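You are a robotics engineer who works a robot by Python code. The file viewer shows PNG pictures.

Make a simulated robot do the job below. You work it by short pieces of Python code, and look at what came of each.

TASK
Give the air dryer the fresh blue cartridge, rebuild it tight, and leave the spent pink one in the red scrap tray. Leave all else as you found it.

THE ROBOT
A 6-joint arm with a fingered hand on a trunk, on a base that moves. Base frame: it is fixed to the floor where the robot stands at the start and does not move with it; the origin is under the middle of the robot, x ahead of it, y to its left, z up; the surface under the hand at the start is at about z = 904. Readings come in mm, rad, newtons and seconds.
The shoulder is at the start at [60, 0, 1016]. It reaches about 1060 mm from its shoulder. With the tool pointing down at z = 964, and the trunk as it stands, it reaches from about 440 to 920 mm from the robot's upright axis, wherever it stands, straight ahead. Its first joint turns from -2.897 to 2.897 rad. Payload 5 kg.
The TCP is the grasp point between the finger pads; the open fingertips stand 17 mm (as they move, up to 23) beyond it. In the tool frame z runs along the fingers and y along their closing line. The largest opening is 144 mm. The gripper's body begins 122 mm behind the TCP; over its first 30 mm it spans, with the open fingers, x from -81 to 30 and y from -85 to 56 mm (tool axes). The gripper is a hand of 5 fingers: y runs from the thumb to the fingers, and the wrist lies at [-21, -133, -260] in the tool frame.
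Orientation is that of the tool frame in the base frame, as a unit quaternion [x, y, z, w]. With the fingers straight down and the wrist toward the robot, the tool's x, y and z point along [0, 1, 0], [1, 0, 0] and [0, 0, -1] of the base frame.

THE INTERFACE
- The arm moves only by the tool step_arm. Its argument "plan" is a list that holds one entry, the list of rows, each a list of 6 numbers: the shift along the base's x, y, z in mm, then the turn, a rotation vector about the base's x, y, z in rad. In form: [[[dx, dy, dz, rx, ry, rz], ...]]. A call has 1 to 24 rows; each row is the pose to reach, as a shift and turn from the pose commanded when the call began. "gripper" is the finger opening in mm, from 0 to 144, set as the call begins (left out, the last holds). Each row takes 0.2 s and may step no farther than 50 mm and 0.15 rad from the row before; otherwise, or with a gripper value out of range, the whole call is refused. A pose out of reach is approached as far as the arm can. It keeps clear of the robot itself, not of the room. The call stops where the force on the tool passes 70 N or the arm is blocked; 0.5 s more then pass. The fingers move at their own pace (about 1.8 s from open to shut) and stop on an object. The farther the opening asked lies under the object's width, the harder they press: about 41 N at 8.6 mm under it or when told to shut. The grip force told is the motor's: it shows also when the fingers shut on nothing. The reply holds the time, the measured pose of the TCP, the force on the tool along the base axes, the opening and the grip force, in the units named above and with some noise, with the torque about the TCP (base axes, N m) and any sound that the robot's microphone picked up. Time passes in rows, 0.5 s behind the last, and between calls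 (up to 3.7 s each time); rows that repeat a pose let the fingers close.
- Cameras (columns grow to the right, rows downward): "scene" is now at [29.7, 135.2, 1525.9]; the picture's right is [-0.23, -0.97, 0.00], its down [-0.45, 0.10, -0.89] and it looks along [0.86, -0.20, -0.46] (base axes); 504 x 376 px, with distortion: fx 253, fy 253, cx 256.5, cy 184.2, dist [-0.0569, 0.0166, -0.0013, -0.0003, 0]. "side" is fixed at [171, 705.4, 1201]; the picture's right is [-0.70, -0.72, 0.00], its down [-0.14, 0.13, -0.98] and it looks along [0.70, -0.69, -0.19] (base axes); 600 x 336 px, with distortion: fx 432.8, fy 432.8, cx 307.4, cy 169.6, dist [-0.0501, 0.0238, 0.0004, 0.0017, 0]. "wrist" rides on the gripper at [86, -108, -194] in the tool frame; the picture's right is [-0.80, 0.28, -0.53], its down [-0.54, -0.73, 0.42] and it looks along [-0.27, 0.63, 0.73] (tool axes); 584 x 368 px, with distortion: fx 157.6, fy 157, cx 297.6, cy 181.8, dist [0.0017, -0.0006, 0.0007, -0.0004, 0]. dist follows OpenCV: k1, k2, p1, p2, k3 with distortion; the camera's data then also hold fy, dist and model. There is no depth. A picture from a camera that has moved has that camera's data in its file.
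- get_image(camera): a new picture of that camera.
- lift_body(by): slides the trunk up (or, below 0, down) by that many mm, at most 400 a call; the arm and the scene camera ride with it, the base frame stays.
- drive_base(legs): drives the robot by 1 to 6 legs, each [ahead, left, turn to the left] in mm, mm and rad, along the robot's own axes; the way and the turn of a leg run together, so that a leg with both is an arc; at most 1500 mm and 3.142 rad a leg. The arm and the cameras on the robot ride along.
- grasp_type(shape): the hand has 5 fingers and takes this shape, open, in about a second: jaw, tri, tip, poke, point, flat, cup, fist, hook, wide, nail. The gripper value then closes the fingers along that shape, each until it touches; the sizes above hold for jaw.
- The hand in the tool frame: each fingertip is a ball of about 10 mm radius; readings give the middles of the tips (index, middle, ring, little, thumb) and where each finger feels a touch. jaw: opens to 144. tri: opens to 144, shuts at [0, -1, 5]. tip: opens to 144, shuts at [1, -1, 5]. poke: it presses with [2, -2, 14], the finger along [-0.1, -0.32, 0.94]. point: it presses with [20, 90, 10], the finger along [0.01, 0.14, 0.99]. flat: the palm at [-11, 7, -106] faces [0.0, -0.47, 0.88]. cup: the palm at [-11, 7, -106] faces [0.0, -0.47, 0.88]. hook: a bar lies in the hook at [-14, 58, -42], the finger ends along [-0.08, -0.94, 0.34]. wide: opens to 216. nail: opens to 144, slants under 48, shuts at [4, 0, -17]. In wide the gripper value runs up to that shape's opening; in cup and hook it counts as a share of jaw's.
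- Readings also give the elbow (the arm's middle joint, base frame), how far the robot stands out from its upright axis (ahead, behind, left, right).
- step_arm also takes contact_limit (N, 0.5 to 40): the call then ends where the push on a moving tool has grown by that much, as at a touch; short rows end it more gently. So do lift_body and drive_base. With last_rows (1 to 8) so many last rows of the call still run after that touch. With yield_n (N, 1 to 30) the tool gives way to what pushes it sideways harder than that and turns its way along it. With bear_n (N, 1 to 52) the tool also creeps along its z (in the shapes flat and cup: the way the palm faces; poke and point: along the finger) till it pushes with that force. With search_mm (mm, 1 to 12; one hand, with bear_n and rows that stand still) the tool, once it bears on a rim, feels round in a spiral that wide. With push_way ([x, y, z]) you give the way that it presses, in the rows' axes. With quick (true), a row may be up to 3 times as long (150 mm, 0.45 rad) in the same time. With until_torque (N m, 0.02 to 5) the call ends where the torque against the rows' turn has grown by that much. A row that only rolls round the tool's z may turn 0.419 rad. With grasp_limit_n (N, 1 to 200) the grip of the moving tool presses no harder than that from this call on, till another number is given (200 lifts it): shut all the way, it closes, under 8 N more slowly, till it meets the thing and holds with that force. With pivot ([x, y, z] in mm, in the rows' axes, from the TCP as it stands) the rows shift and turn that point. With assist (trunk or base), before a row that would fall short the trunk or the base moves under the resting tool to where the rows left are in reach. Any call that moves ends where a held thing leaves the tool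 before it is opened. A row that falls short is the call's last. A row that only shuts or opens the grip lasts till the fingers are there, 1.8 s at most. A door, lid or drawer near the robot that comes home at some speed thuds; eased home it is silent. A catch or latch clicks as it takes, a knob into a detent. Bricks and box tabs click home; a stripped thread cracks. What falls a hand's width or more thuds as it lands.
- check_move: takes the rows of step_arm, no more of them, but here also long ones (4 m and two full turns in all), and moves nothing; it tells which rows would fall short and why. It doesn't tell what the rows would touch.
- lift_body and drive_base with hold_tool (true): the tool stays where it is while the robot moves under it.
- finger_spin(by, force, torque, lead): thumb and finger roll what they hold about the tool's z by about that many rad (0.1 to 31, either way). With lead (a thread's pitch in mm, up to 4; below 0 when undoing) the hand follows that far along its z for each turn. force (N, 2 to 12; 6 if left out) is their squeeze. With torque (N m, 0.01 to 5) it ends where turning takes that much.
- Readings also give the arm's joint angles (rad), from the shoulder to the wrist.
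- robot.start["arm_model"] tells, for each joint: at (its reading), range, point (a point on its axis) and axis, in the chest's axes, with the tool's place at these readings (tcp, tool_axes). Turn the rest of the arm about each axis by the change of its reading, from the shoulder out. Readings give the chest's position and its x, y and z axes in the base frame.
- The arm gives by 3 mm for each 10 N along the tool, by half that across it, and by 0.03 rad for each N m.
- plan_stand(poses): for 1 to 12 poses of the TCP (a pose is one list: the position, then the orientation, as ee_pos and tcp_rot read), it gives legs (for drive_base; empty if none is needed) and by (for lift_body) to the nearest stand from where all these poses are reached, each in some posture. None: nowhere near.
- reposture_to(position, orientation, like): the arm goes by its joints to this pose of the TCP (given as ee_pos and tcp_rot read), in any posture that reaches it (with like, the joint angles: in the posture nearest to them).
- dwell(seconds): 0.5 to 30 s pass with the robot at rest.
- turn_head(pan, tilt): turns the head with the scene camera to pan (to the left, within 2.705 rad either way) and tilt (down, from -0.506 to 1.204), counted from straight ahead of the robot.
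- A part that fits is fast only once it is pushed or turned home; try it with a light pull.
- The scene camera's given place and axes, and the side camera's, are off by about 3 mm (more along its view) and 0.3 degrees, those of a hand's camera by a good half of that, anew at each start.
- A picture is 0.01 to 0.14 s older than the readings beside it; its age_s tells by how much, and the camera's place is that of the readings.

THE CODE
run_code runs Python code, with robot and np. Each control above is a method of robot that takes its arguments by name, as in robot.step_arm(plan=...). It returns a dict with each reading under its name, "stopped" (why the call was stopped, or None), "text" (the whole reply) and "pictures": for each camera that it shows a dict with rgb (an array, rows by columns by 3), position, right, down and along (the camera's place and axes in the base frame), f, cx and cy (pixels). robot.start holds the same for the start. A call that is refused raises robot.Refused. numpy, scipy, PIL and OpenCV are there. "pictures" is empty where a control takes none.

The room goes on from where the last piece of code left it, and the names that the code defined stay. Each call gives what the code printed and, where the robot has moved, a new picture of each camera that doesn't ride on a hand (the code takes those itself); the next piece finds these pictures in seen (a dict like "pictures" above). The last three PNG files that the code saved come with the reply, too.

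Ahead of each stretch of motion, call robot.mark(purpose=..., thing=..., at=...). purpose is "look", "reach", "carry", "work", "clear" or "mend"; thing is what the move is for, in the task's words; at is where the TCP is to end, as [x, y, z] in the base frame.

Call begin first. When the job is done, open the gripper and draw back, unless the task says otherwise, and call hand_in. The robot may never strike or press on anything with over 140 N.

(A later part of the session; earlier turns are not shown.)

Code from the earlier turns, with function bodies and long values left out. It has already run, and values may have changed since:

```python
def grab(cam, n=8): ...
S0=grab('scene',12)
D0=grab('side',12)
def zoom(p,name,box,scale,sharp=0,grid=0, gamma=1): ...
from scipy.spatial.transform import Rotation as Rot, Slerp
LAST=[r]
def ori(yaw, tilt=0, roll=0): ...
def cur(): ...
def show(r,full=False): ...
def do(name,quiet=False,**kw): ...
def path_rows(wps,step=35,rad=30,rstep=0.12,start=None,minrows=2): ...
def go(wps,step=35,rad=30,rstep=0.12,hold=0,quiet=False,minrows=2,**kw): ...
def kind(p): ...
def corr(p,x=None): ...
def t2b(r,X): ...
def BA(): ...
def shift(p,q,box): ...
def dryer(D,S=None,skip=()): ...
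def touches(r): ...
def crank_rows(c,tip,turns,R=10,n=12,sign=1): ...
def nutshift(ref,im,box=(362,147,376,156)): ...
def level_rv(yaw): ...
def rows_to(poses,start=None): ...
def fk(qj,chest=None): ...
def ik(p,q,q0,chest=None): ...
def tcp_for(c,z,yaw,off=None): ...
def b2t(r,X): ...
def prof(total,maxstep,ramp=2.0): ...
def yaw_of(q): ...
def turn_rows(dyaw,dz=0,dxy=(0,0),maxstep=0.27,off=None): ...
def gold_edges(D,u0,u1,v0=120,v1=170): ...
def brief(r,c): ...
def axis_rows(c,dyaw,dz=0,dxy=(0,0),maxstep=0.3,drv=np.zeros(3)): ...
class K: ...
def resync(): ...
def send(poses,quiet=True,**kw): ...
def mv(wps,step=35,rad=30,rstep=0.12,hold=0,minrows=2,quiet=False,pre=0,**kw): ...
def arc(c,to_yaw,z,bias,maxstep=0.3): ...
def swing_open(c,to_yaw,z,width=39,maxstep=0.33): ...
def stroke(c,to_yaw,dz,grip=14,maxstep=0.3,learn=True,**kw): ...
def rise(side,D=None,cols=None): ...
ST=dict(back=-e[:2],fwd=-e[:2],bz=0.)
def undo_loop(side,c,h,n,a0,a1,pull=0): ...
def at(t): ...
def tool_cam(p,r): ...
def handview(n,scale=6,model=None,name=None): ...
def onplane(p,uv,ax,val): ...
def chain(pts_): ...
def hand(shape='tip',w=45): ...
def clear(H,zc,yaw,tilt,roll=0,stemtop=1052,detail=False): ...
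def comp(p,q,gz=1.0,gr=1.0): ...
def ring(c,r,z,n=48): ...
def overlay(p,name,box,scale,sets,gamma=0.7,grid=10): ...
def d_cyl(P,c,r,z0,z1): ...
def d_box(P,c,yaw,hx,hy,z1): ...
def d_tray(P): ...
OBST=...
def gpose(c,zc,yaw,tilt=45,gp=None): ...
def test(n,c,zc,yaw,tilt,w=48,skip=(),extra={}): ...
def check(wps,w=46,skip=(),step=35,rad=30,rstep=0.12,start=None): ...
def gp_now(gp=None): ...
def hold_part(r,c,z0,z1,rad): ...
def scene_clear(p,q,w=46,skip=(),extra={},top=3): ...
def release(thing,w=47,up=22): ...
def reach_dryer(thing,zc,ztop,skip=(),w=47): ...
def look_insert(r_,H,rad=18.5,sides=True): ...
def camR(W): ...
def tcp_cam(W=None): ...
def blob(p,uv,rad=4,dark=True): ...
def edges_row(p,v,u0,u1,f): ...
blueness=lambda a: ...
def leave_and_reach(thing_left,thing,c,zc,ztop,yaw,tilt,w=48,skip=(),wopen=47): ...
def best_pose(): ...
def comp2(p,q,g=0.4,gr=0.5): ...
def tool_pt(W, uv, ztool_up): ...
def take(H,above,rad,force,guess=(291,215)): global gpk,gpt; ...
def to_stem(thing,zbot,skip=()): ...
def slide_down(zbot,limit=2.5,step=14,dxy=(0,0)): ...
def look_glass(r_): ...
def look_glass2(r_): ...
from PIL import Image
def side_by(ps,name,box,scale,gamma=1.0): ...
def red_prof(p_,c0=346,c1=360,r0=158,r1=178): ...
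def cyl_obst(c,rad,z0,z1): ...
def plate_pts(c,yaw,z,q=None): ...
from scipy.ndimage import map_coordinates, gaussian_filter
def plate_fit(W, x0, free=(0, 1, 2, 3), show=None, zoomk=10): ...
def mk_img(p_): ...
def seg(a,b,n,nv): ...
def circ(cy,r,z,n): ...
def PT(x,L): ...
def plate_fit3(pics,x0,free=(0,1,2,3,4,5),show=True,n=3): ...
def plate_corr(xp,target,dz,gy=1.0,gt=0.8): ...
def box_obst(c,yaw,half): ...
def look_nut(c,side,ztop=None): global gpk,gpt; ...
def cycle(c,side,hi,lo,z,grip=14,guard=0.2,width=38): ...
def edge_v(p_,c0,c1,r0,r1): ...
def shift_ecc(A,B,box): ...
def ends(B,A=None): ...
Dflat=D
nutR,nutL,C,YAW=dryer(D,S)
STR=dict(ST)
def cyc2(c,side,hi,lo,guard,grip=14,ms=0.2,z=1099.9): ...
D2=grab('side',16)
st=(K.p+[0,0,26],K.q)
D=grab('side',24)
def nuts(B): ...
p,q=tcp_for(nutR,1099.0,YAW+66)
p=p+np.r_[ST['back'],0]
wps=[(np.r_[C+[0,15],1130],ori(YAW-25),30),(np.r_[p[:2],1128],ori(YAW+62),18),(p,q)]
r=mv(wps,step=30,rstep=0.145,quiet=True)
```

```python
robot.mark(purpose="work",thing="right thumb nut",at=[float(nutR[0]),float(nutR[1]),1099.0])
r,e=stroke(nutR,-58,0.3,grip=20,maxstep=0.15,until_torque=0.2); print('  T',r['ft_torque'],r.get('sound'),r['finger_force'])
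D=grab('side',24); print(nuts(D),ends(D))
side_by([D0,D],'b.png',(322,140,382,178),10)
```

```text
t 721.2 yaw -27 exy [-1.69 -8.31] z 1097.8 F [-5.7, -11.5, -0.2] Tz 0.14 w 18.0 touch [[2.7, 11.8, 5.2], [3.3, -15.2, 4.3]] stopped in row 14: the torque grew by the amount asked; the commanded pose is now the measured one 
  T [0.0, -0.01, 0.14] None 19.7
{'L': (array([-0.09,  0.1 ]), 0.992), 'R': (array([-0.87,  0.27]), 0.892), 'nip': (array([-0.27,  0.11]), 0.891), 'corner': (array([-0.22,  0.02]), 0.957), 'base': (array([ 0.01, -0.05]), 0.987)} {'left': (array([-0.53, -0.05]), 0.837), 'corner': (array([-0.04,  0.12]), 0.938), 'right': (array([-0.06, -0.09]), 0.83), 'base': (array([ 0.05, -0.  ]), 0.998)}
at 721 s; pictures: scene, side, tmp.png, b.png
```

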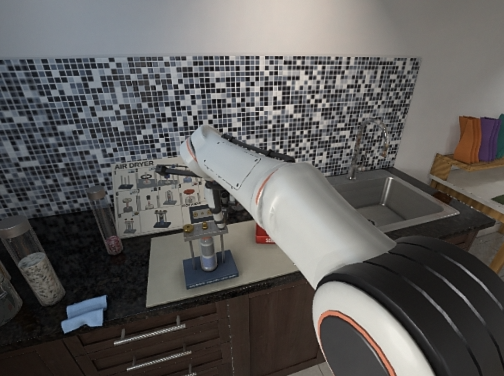

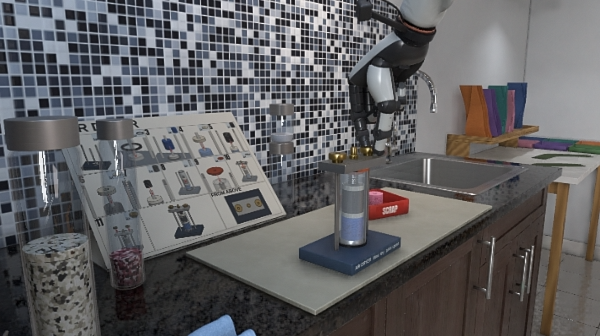

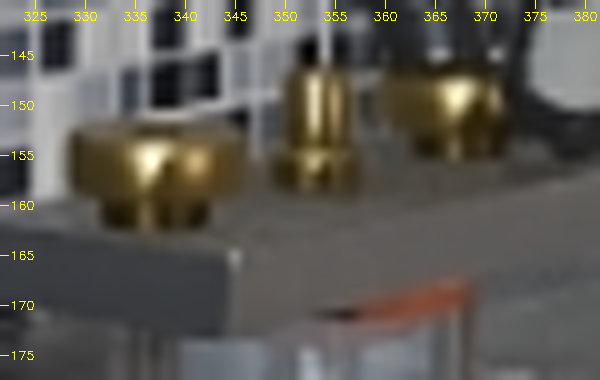

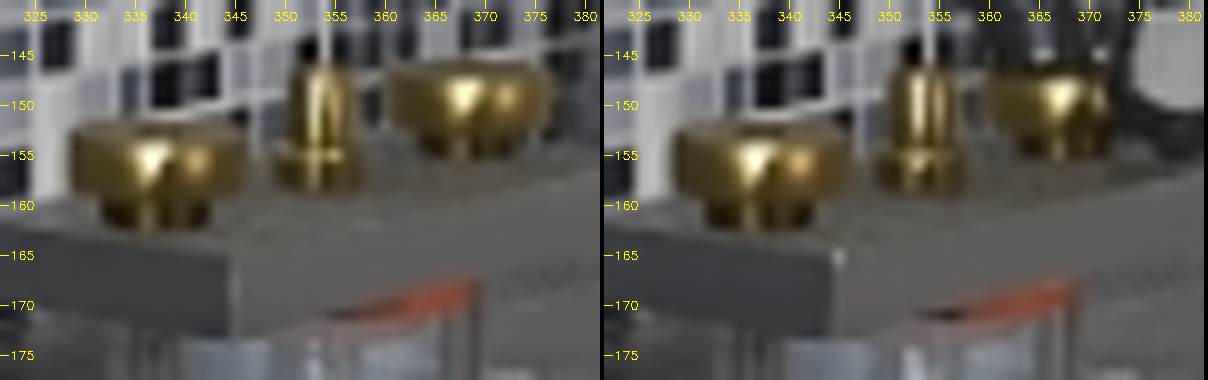

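```python
st=(K.p+[0.5,3,28],K.q)
robot.mark(purpose="clear",thing="right thumb nut",at=st[0].tolist())
r=mv([st],pre=2,step=13,gripper=38,quiet=True); print(r['ft_force'],r['width'],r.get('touch'),r['stopped'],r['ee_pos'],'short' in r['text'],r.get('sound'))
D=grab('side',24); S=grab('scene',8); print(nuts(D),rise('L',D),rise('R',D)); print(ends(D)); print(dryer(D,S))
side_by([D0,D],'b.png',(312,140,392,182),7)
```

```text
[-0.3, -0.5, 0.7] 38.7 None None [641.7, 98.1, 1126.7] False None
{'L': (array([-0.11,  0.04]), 0.994), 'R': (array([-0.69,  0.01]), 0.991), 'nip': (array([-0.27, -0.13]), 0.909), 'corner': (array([-0.2 , -0.09]), 0.959), 'base': (array([ 0.  , -0.08]), 0.987)} -0.1 0.28
{'left': (array([-0.56, -0.11]), 0.821), 'corner': (array([-0.06,  0.11]), 0.942), 'right': (array([-0.04, -0.09]), 0.818), 'base': (array([ 0.02, -0.01]), 0.998)}
dryer shift [0.7 0.1] 0.5340108904427405 n 7 rms 0.08617072256333834
(array([639.03,  98.84]), array([629.38, 190.45]), array([634.2 , 144.65]), np.float64(6.03401089044274))
at 724 s; pictures: scene, side, tmp.png, b.png
```

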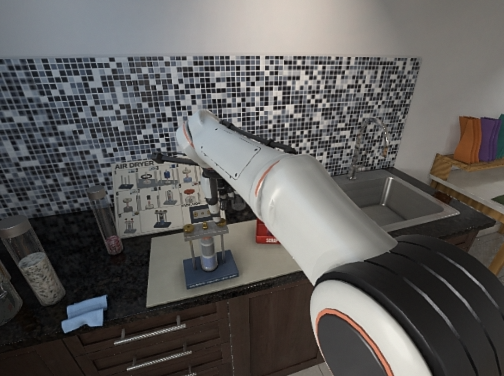

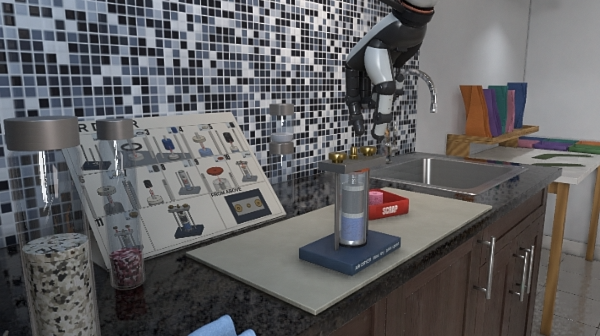

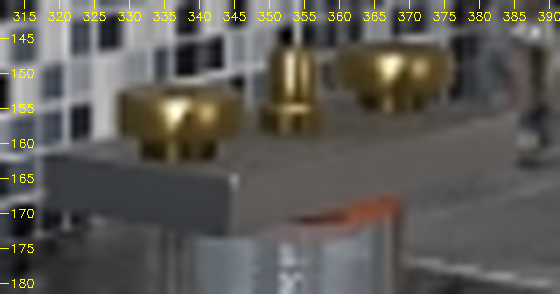

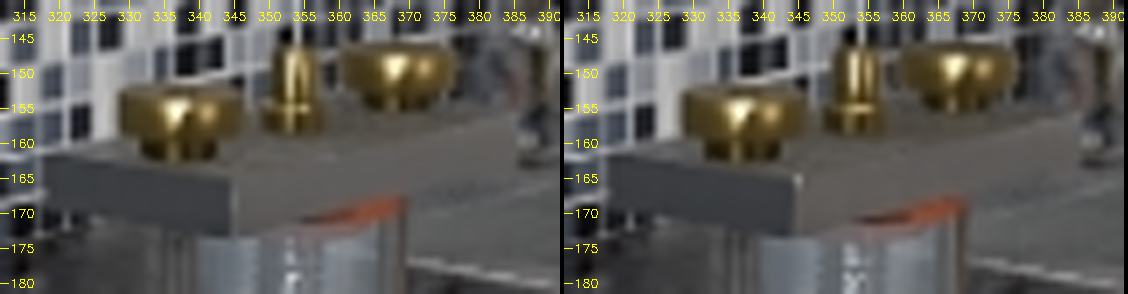

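```python
STR=dict(ST); OFF=np.array([0.3,-0.6,0])
K.p,K.q=best_pose()[0]*0.5+K.p*0.5,K.q
p,q=tcp_for(nutL,1099.0,YAW+35); p=p+[0.3,0,0]
wps=[(np.r_[C,1130],ori(YAW+5),30),(np.r_[p[:2],1128],ori(YAW+33),18),(p,q)]
print(check(wps,w=38,step=26,rstep=0.13,skip=('plateD',)))
robot.mark(purpose="reach",thing="left thumb nut",at=p.tolist())
r=mv(wps,step=26,rstep=0.13,quiet=True); e=brief(r,nutL); print('short' in r['text'],best_pose()[0]-p)
W=grab('wrist',10); zoom(W,'a.png',(265,185,325,245),15,grid=5,gamma=0.7)
```

```text
rows 12 worst [((3.7, 'nutLD', 'thumb'), 11), ((4.0, 'nutLD', 'thumb'), 10), ((9.7, 'nutLD', 'index'), 9)] min q6 1.027954423909866 min q4 1.5194817857454754 max dq 0.17840230943626878
3.7
  t 727.1 yaw 35 exy [2.68 2.18] z 1098.3 F [0.5, -0.4, 0.7] Tz 0.0 w 38.7 touch []  
False [ 1.78  2.87 -0.98]
at 727 s; pictures: scene, side, a.png
```

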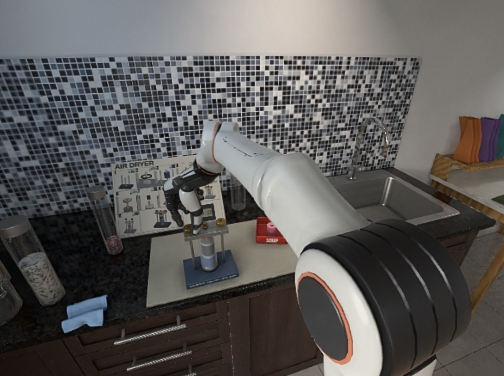

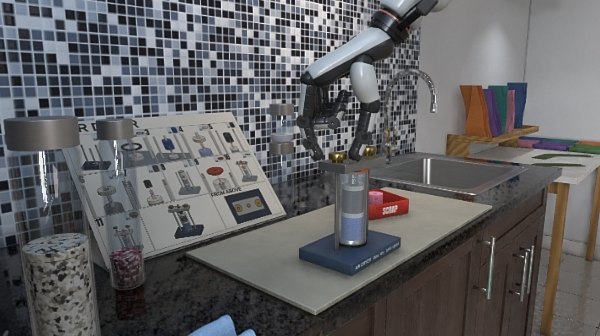

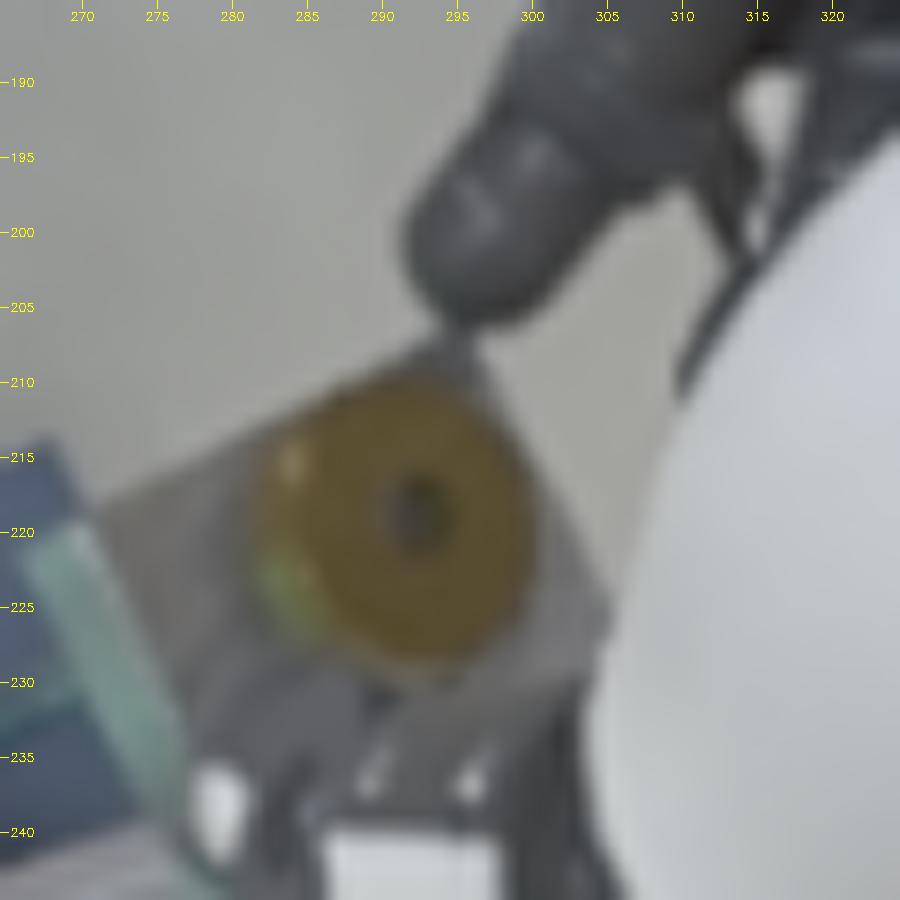

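```python
h=blob(W,(292.4,218.8),4); pb,qb=best_pose(); t,qc=tool_pt(W,h,1095.3-(pb[2]-4.8)); print(h,t)
d=-qc.apply(np.r_[t[:2]-OFF[:2],0]); print('hand offset',d)
off=0.6*d[:2]+0.4*np.array([2.2,2.5]); K.p=K.p+np.r_[0.8*off,-0.5]
p,q=tcp_for(nutL,1098.8,YAW+35)
r=send([(p,q)]); e=brief(r,nutL)
W=grab('wrist',10); h=blob(W,(292.4,216.8),4); pb,qb=best_pose(); t,qc=tool_pt(W,h,1095.3-(pb[2]-4.8)); print(h,t,pb)
```

```text
[293.02 218.89] [-2.53 -3.9   2.72]
hand offset [ 0.61  4.3  -0.  ]
  t 727.9 yaw 35 exy [ 0.48 -0.32] z 1099.7 F [-0.1, 0.7, 0.0] Tz 0.0 w 38.7 touch []  
[292.32 216.66] [-0.92 -0.5   4.27] [ 629.8   190.36 1099.58]
at 728 s; pictures: scene, side
```

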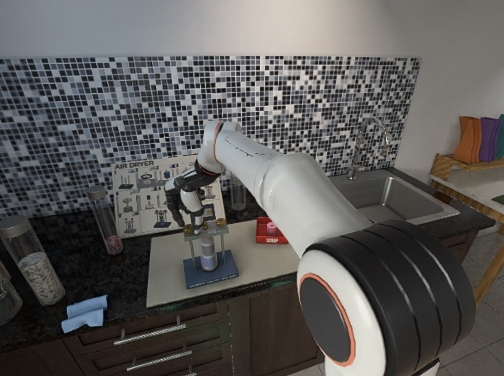

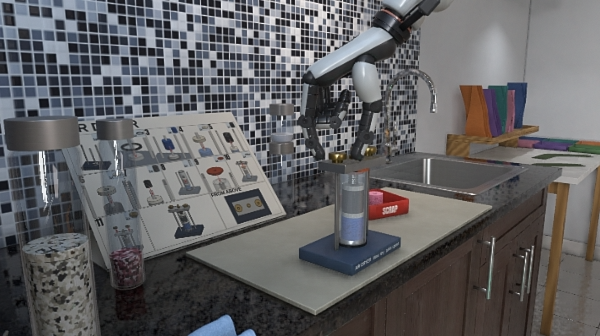

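```python
robot.mark(purpose="work",thing="left thumb nut",at=[float(nutL[0]),float(nutL[1]),1098.5])
ST['fwd']=np.array([0.8,-0.4])
poses=[(K.p+[0.4,-0.4,-0.8],K.q)]*2; K0=(K.p.copy(),K.q); K.p=poses[0][0]
poses+=arc(nutL,-20,K.p[2]-0.3,ST['fwd'],0.11); K.p=K0[0]
r=send(poses,gripper=0,grasp_limit_n=20,until_torque=0.34); e=brief(r,nutL); print(r['ft_torque'],r.get('sound'),r['fingertips'][0],r['fingertips'][4])
D=grab('side',24); print(nuts(D),ends(D))
```

```text
t 731.3 yaw -19 exy [1.62 0.58] z 1097.8 F [1.2, 1.2, 0.5] Tz 0.28 w 22.6 touch [[1.1, 13.4, 4.6], [-2.1, -15.2, 3.5]]  
[0.0, -0.08, 0.28] None [1.6, 18.6, 5.2] [-4.1, -21.3, 2.9]
{'L': (array([-0.24,  0.34]), 0.818), 'R': (array([-0.64,  0.16]), 0.991), 'nip': None, 'corner': (array([-0.19,  0.01]), 0.97), 'base': (array([ 0.01, -0.06]), 0.991)} {'left': (array([-0.8 , -0.07]), 0.684), 'corner': (array([-0.13,  0.29]), 0.911), 'right': (array([ 0.2 , -0.07]), 0.838), 'base': (array([ 0.02, -0.02]), 0.998)}
at 731 s; pictures: scene, side
```

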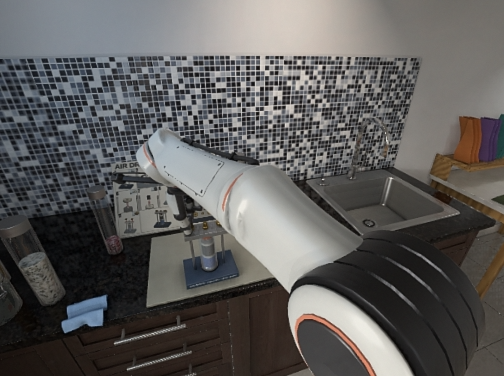

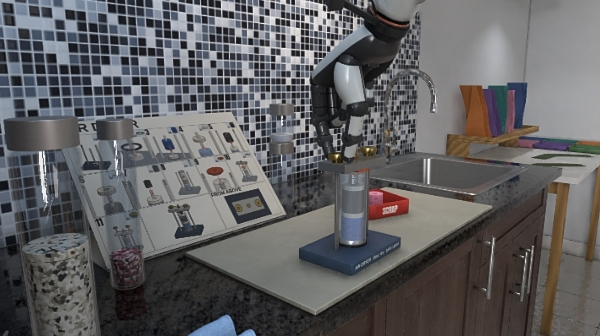

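```python
for x in LAST:
    if 't' in x and x['t']<150 and 'ft_torque' in x:
        extra=[l for l in x['text'].split('\n') if any(k in l for k in ('roll','stroke','sound','stopped','slip','turn ')) and 'joints allow' not in l]
        print(x['t'],x['ee_pos'],'yaw %.0f'%yaw_of(Rot.from_quat(x['tcp_rot'])),x['ft_force'],x['ft_torque'][2],x['width'],x['finger_force'],extra)
```

```text
0.9 [535.0, -118.5, 1120.1] yaw -0 [-1.1, 0.2, 1.3] 0.02 140.0 0.1 []
4.2 [638.6, 98.0, 1125.1] yaw 5 [-0.1, -0.2, -0.9] 0.03 48.1 0.1 []
5.6 [638.0, 97.5, 1098.0] yaw 5 [-0.8, -0.5, -1.0] 0.0 48.1 0.1 []
6.2 [639.4, 99.2, 1099.3] yaw 5 [-0.5, 0.3, -0.3] 0.0 43.2 0.0 []
7.2 [639.1, 99.2, 1099.1] yaw 5 [0.2, 0.3, 0.2] -0.03 31.6 9.9 ['fingers rolled: 0.0', 'strokes: 0', 'stopped: the grip shut on nothing']
8.4 [639.4, 99.9, 1097.0] yaw 5 [1.3, -0.4, 3.2] -0.02 35.2 0.1 []
70.2 [642.9, 98.9, 1111.4] yaw -52 [0.4, -1.3, 0.2] -0.07 0.4 9.7 ['fingers rolled: -5.323', 'strokes: 6', 'stopped: the grip shut on nothing']
72.7 [622.8, 91.6, 1116.0] yaw 6 [-0.2, 0.2, 0.2] -0.01 37.2 0.0 []
74.0 [621.7, 94.0, 1113.9] yaw 6 [1.0, -2.7, 5.5] -0.1 35.1 0.1 []
76.9 [617.2, 92.5, 1115.2] yaw 6 [-1.1, -2.3, 4.4] -0.08 35.8 0.0 []
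77.7 [618.3, 91.8, 1113.1] yaw 6 [-2.4, -2.8, 9.5] -0.06 35.7 0.1 []
79.7 [602.3, 100.2, 1113.7] yaw 6 [0.0, -1.1, -0.1] 0.02 34.6 0.1 ["stopped in row 8: the force on the tool changed by as much as was asked; the commanded pose now lies on the row's line, as far along as the tool got"]
80.6 [603.7, 102.0, 1114.1] yaw 6 [0.0, 1.3, 11.1] 0.04 35.7 0.0 []
85.9 [604.3, 95.5, 1112.3] yaw 6 [-4.6, -4.7, 10.3] -0.21 38.6 0.1 []
88.4 [641.3, 100.7, 1109.0] yaw -51 [-0.4, 0.6, -0.1] 0.01 41.6 0.0 []
89.2 [639.5, 97.8, 1099.7] yaw -52 [0.2, 0.2, 0.4] 0.02 41.6 0.1 []
90.7 [639.6, 98.4, 1100.4] yaw -52 [-1.2, -1.2, 0.3] -0.01 24.4 14.2 []
93.3 [640.2, 97.7, 1100.8] yaw 76 [4.7, -3.3, -0.3] -0.05 24.4 13.7 []
97.9 [638.0, 98.5, 1099.6] yaw -52 [0.6, -1.2, 0.7] 0.03 39.1 0.0 []
101.5 [642.1, 97.6, 1100.8] yaw 81 [0.5, -3.9, -0.1] 0.0 23.5 14.0 []
105.2 [638.5, 100.3, 1099.8] yaw -52 [0.4, -0.6, -0.2] -0.02 39.4 0.1 []
109.0 [637.7, 97.8, 1100.8] yaw 86 [5.8, 1.2, -0.2] -0.05 25.6 14.0 []
113.2 [639.8, 95.8, 1102.9] yaw -52 [-0.2, -0.3, 0.0] 0.02 35.6 0.2 []
116.7 [643.0, 100.0, 1103.3] yaw 86 [3.7, -5.0, -0.5] -0.02 23.5 14.2 []
121.3 [636.0, 100.1, 1101.2] yaw -52 [0.5, 0.6, 0.3] 0.0 41.8 0.0 []
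121.8 [640.1, 98.4, 1100.5] yaw -52 [-0.2, -0.2, 0.4] -0.03 41.8 0.1 []
125.3 [642.8, 98.7, 1100.3] yaw 86 [-1.7, 2.0, 0.7] -0.06 23.3 14.0 []
129.1 [639.9, 98.7, 1102.8] yaw -52 [0.3, 0.3, 0.8] 0.0 41.0 0.1 []
133.1 [641.4, 99.0, 1102.3] yaw 86 [-0.8, 1.6, 0.5] 0.0 26.5 14.3 []
136.8 [639.1, 98.1, 1101.1] yaw -52 [-0.8, 1.3, -0.4] -0.05 40.1 0.2 []
140.8 [641.2, 99.7, 1103.8] yaw 86 [0.8, 1.1, 0.4] -0.02 22.5 14.2 []
144.7 [638.1, 96.8, 1103.1] yaw -52 [-0.2, -0.7, 0.1] -0.01 40.7 0.0 []
148.5 [641.1, 99.1, 1104.9] yaw 86 [0.3, -0.2, -0.5] 0.01 24.2 13.8 []
at 731 s; pictures: none, as the robot has not moved
```

```python
st=(K.p+[-0.5,0,27],K.q)
robot.mark(purpose="clear",thing="left thumb nut",at=st[0].tolist())
r=mv([st],pre=2,step=14,gripper=38,quiet=True); print(r['ft_force'],r['width'],r.get('touch'),r['stopped'],r['ee_pos'],'short' in r['text'],r.get('sound'))
D=grab('side',24); print(nuts(D),rise('L',D),rise('R',D))
p,q=tcp_for(nutR,1099.0,YAW+30); p=p+[-0.6,0.3,0]
wps=[(np.r_[C,1130],ori(YAW+5),30),(np.r_[p[:2],1128],ori(YAW+28),18),(p,q)]
print(check(wps,w=38,step=26,rstep=0.13,skip=('plateD',)))
robot.mark(purpose="reach",thing="right thumb nut",at=p.tolist())
r=mv(wps,step=26,rstep=0.13,quiet=True); e=brief(r,nutR); print('short' in r['text'],best_pose()[0]-p)
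W=grab('wrist',10); h=blob(W,(292.4,216.8),4); pb,qb=best_pose(); t,qc=tool_pt(W,h,1095.3-(pb[2]-4.8)); print(h,t,pb)
zoom(W,'a.png',(265,185,325,245),15,grid=5,gamma=0.7)
```

```text
[-0.9, 0.8, 0.5] 36.9 None None [630.6, 190.5, 1125.3] False None
{'L': (array([-0.1 ,  0.05]), 0.982), 'R': (array([-0.62, -0.02]), 0.993), 'nip': (array([-0.22, -0.16]), 0.919), 'corner': (array([-0.2 , -0.07]), 0.959), 'base': (array([-0.01, -0.07]), 0.991)} -0.07 0.43
rows 10 worst [((3.7, 'nutRD', 'index'), 9), ((3.8, 'nutRD', 'index'), 8), ((9.9, 'nutRD', 'index'), 7)] min q6 1.0298038044645461 min q4 1.5438990860762707 max dq 0.26079369842846184
3.7
  t 736.0 yaw 30 exy [ 1.09 -0.45] z 1098.4 F [-0.4, 0.1, 0.6] Tz -0.01 w 36.9 touch []  
False [ 1.07 -0.24 -0.35]
[291.61 216.23] [ 0.8  -0.99  3.36] [ 640.08   99.11 1098.65]
at 736 s; pictures: scene, side, a.png
```

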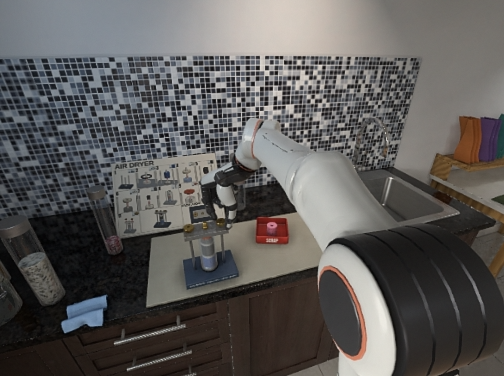

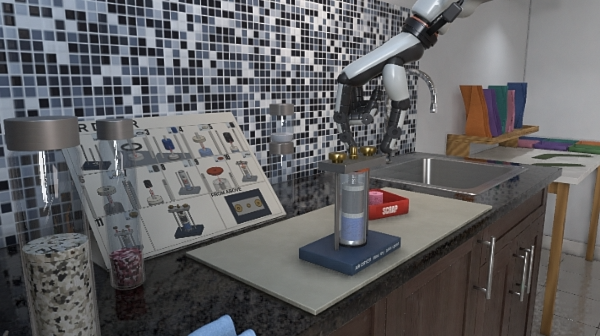

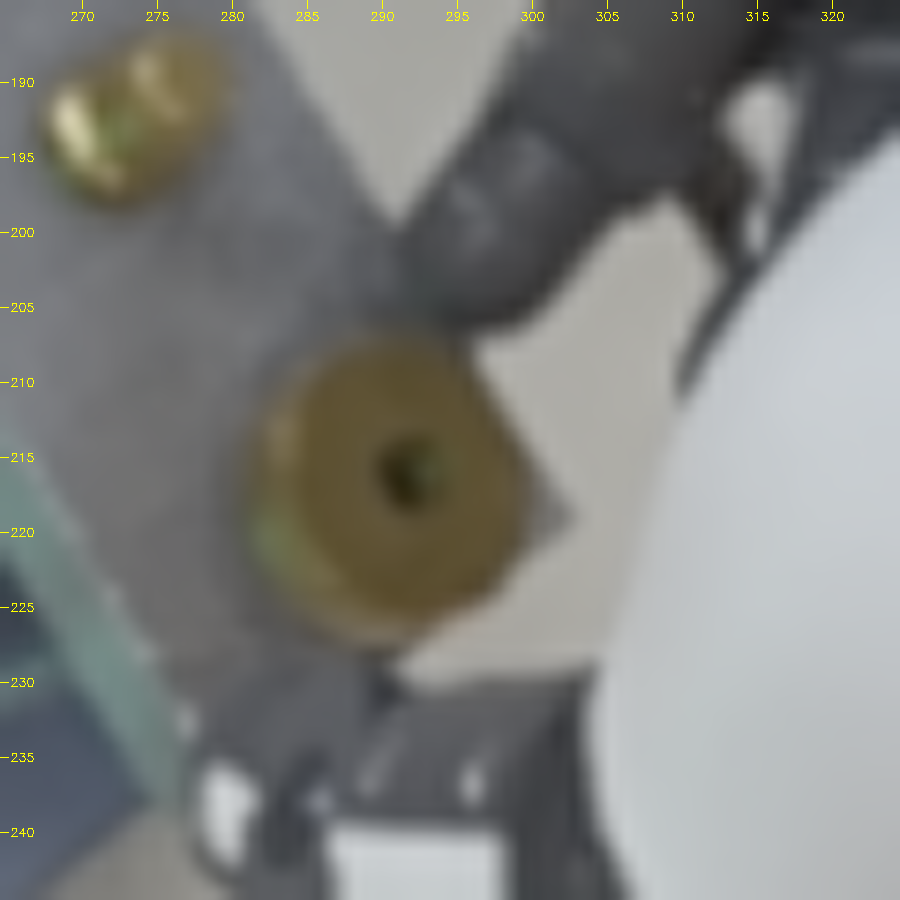

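```python
robot.mark(purpose="work",thing="right thumb nut",at=[float(nutR[0]),float(nutR[1]),1098.5])
poses=[(K.p,K.q)]*2+arc(nutR,-15,K.p[2]-0.2,np.array([0.0,0.5]),0.11)
r=send(poses,gripper=0,grasp_limit_n=20,until_torque=0.36); e=brief(r,nutR); print(r['ft_torque'],r.get('sound'),r['fingertips'][0],r['fingertips'][4])
D=grab('side',24); print(nuts(D))
```

```text
t 739.7 yaw -14 exy [-0.3  -0.45] z 1101.8 F [-1.3, -0.9, 3.2] Tz 0.26 w 22.8 touch [[-0.2, 15.0, 6.8], [-1.2, -14.7, 7.8]]  
[0.0, 0.1, 0.26] None [0.5, 20.7, 5.2] [-1.5, -21.3, 4.1]
{'L': (array([-0.07,  0.18]), 0.992), 'R': (array([-0.88,  0.26]), 0.924), 'nip': (array([-0.28,  0.17]), 0.879), 'corner': (array([-0.24,  0.01]), 0.965), 'base': (array([ 0.03, -0.03]), 0.986)}
at 740 s; pictures: scene, side
```

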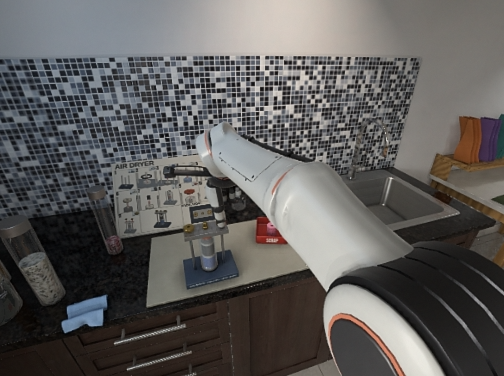

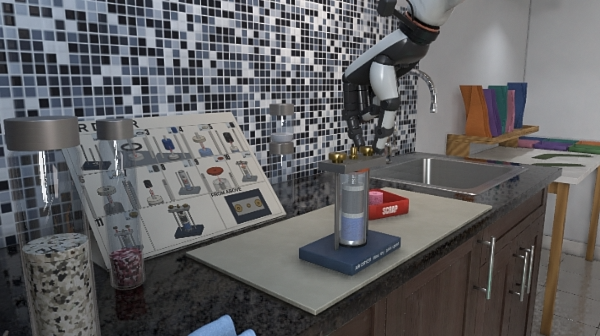

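```python
pe=np.array([560,-70,1175.])
robot.mark(purpose="clear",thing="air dryer",at=pe.tolist())
wps=[(K.p+[0,0,45],K.q,20),(pe,ori(0))]
print(check(wps,w=50,step=32,skip=('plateD','rodR')))
r=mv(wps,pre=2,step=32,gripper=60); print(r.get('sound'),r.get('touch'))
D=grab('side',24); S=grab('scene',16); W=grab('wrist',8)
print(nuts(D),rise('L',D),rise('R',D)); print(dryer(D,S))
side_by([D0,D],'a.png',(290,135,440,285),4)
side_by([S0,S],'b.png',(130,190,370,320),3)
zoom(W,'c.png',(120,100,400,330),4)
```

```text
rows 10 worst [((10.1, 'nutRD', 'index'), 0), ((19.5, 'nutRD', 'index'), 1), ((37.2, 'nutRD', 'index'), 2)] min q6 1.020791167546262 min q4 1.590808431913674 max dq 0.13691628473370876
10.1
t: 744.0 | ee_pos: [560.0, -70.1, 1176.1] | tcp_rot: [0.706, 0.708, 0.0, -0.001] | ft_force: [-0.6, -0.1, 0.1] | ft_torque: [0.0, 0.02, -0.02] | width: 61.3 | finger_force: 0.0 | fingertips: [[0.5, 39.8, 5.9], [-12.5, -4.3, -66.3], [-34.8, -10.1, -78.7], [-50.4, -11.1, -87.6], [0.3, -41.5, 3.7]] | joint angles: [0.246, -0.19, 0.0, 1.695, -0.152, 1.19, -0.62] | joints allow a turn about the tool's z of: [2.094, -1.571]
   err [ 0.  -0.1  1.1] [0.08 0.08 0.16]
None None
{'L': (array([-0.1 ,  0.05]), 0.995), 'R': (array([-0.64, -0.01]), 0.995), 'nip': (array([-0.26, -0.13]), 0.908), 'corner': (array([-0.21, -0.05]), 0.954), 'base': (array([ 0.01, -0.08]), 0.991)} -0.08 0.35
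dryer shift [0.58 0.23] 0.5565231764353596 n 7 rms 0.06583996156943646
(array([638.93,  98.97]), array([629.24, 190.58]), array([634.08, 144.78]), np.float64(6.05652317643536))
at 744 s; pictures: scene, side, tmp.png, b.png, c.png
```

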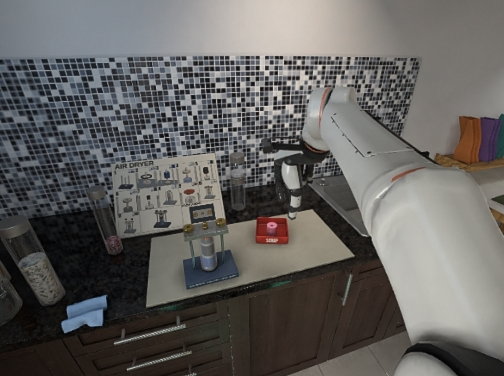

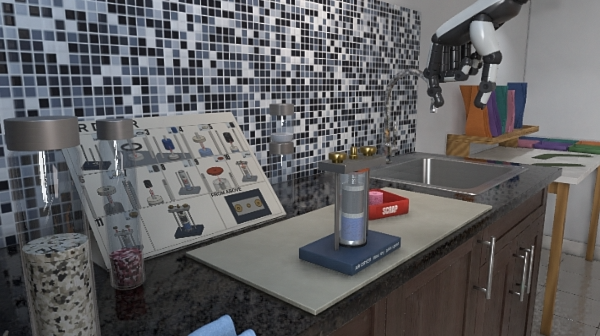

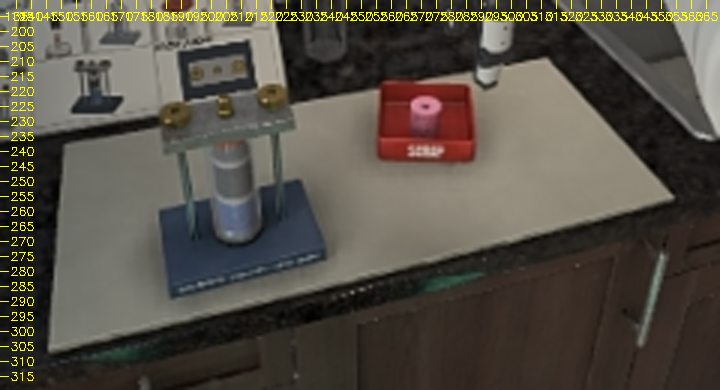

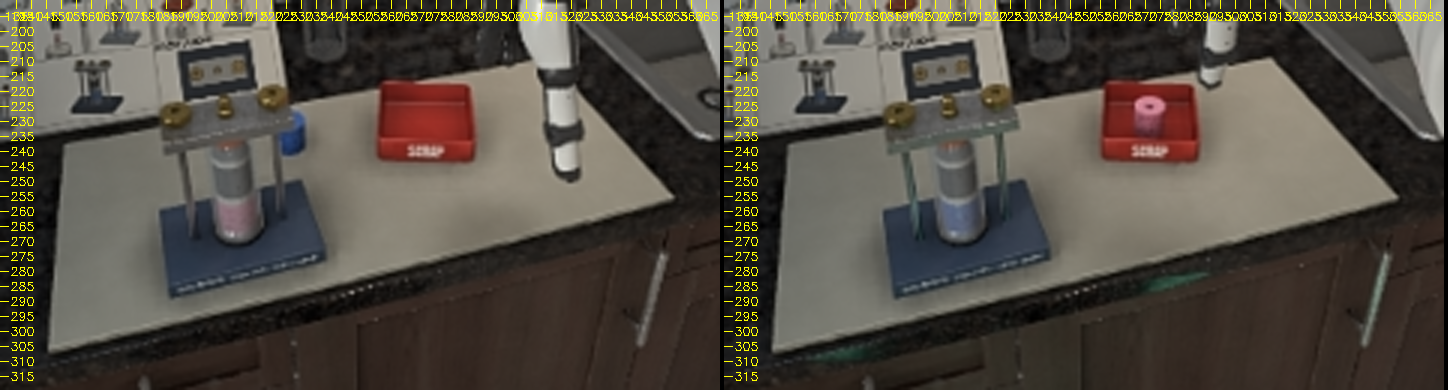

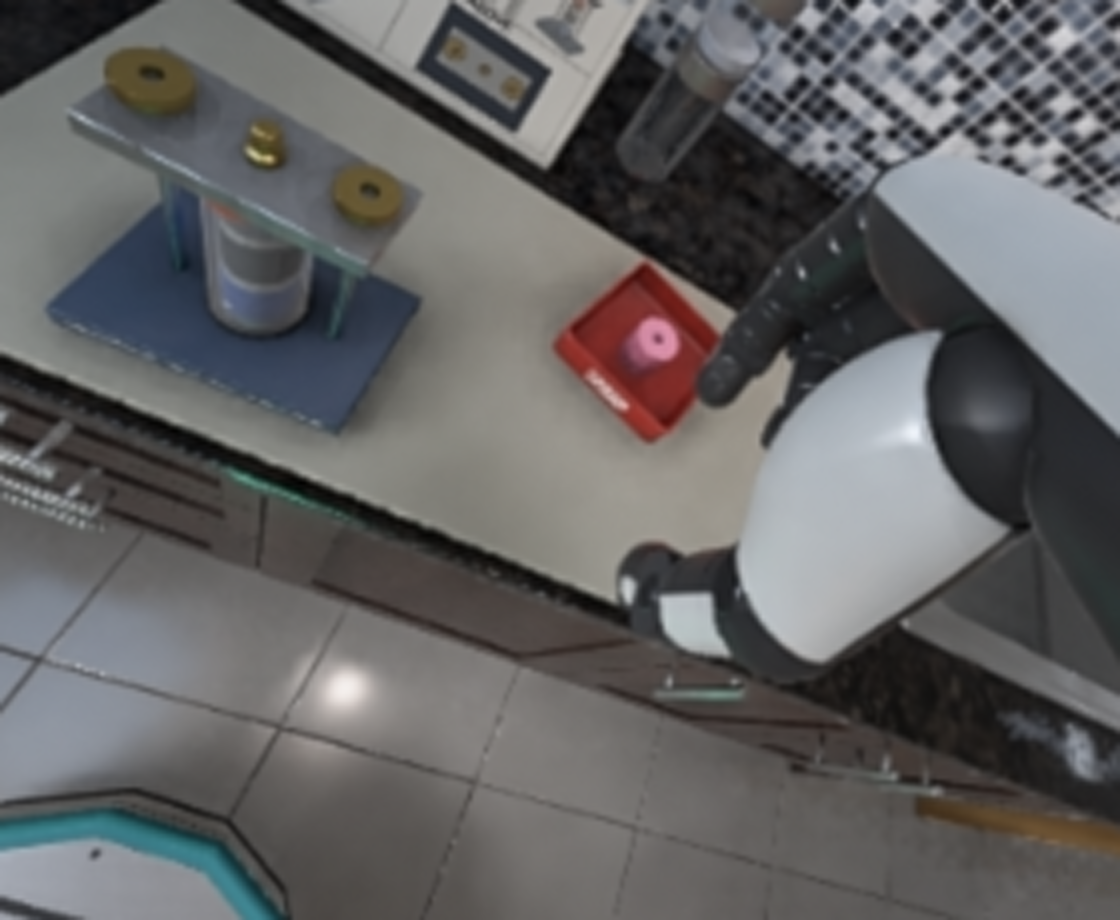

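```python
side_by([D0,D],'a.png',(312,138,400,262),6)
A=D0['f32']; B=D['f32']*(np.median(D0['f32'],axis=(0,1))/np.median(D['f32'],axis=(0,1)))
df=np.clip(gaussian_filter(np.abs(A-B).mean(2),0.8)*5,0,255).astype('uint8')
Image.fromarray(np.vstack([np.clip(A,0,255).astype('uint8'),np.clip(B,0,255).astype('uint8'),np.dstack([df]*3)])).save('b.png')
```

```text
at 744 s; pictures: tmp.png, a.png, b.png
```

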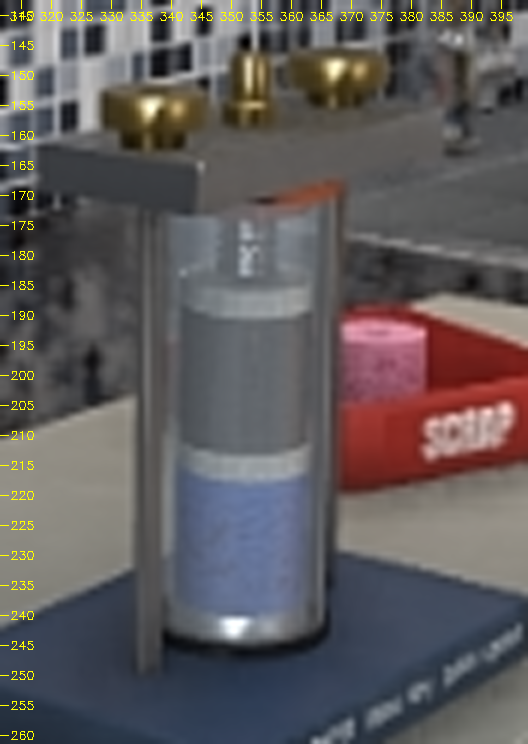

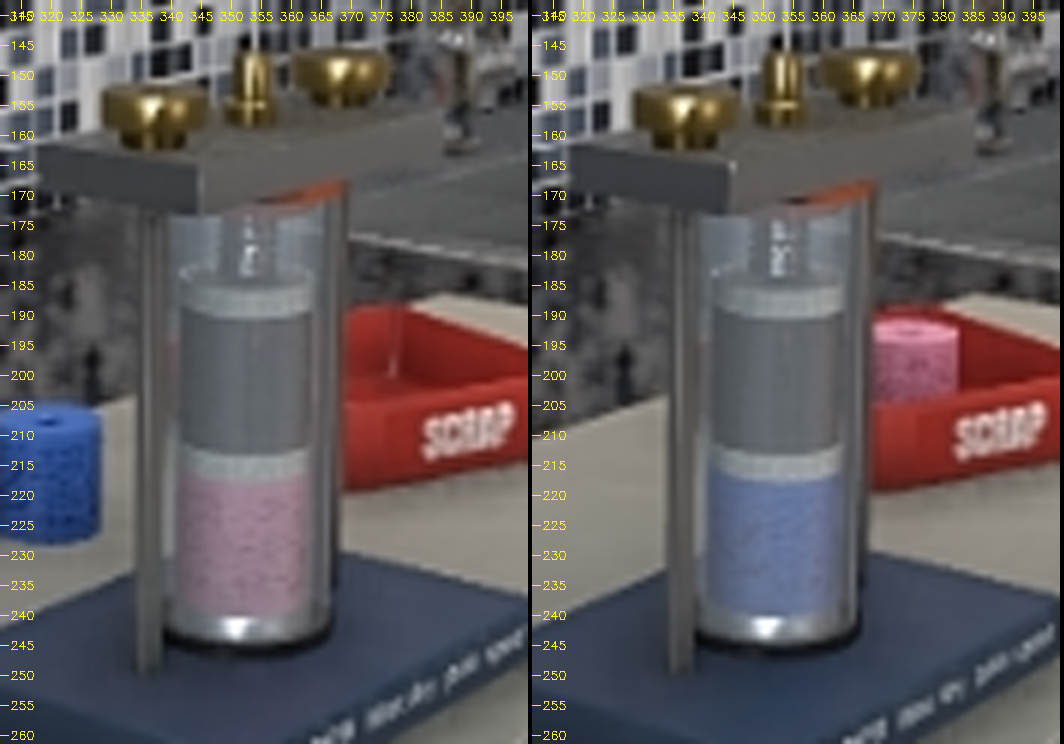

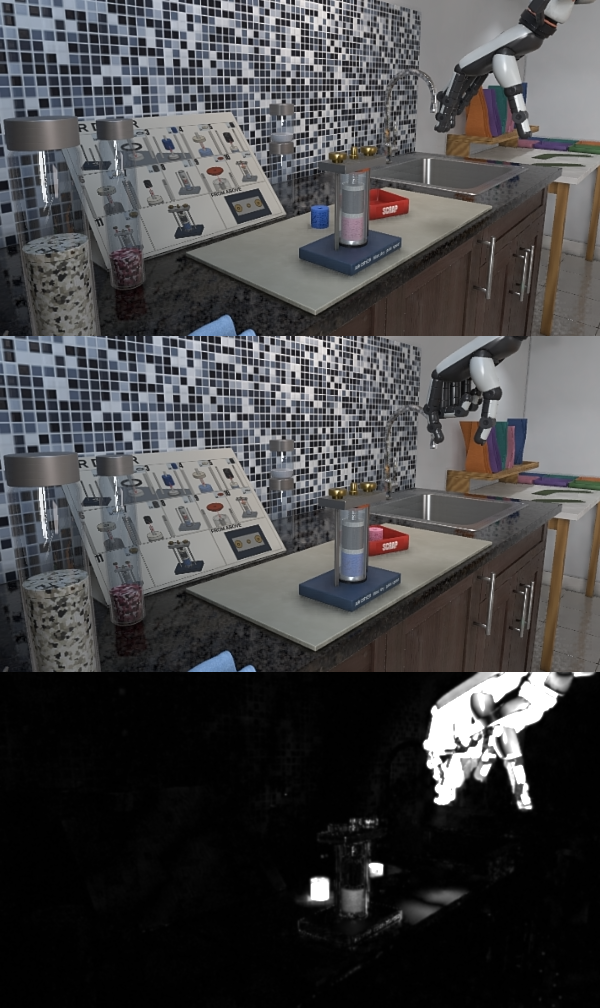

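Request:
hand_in()

```text
Handed in.
```

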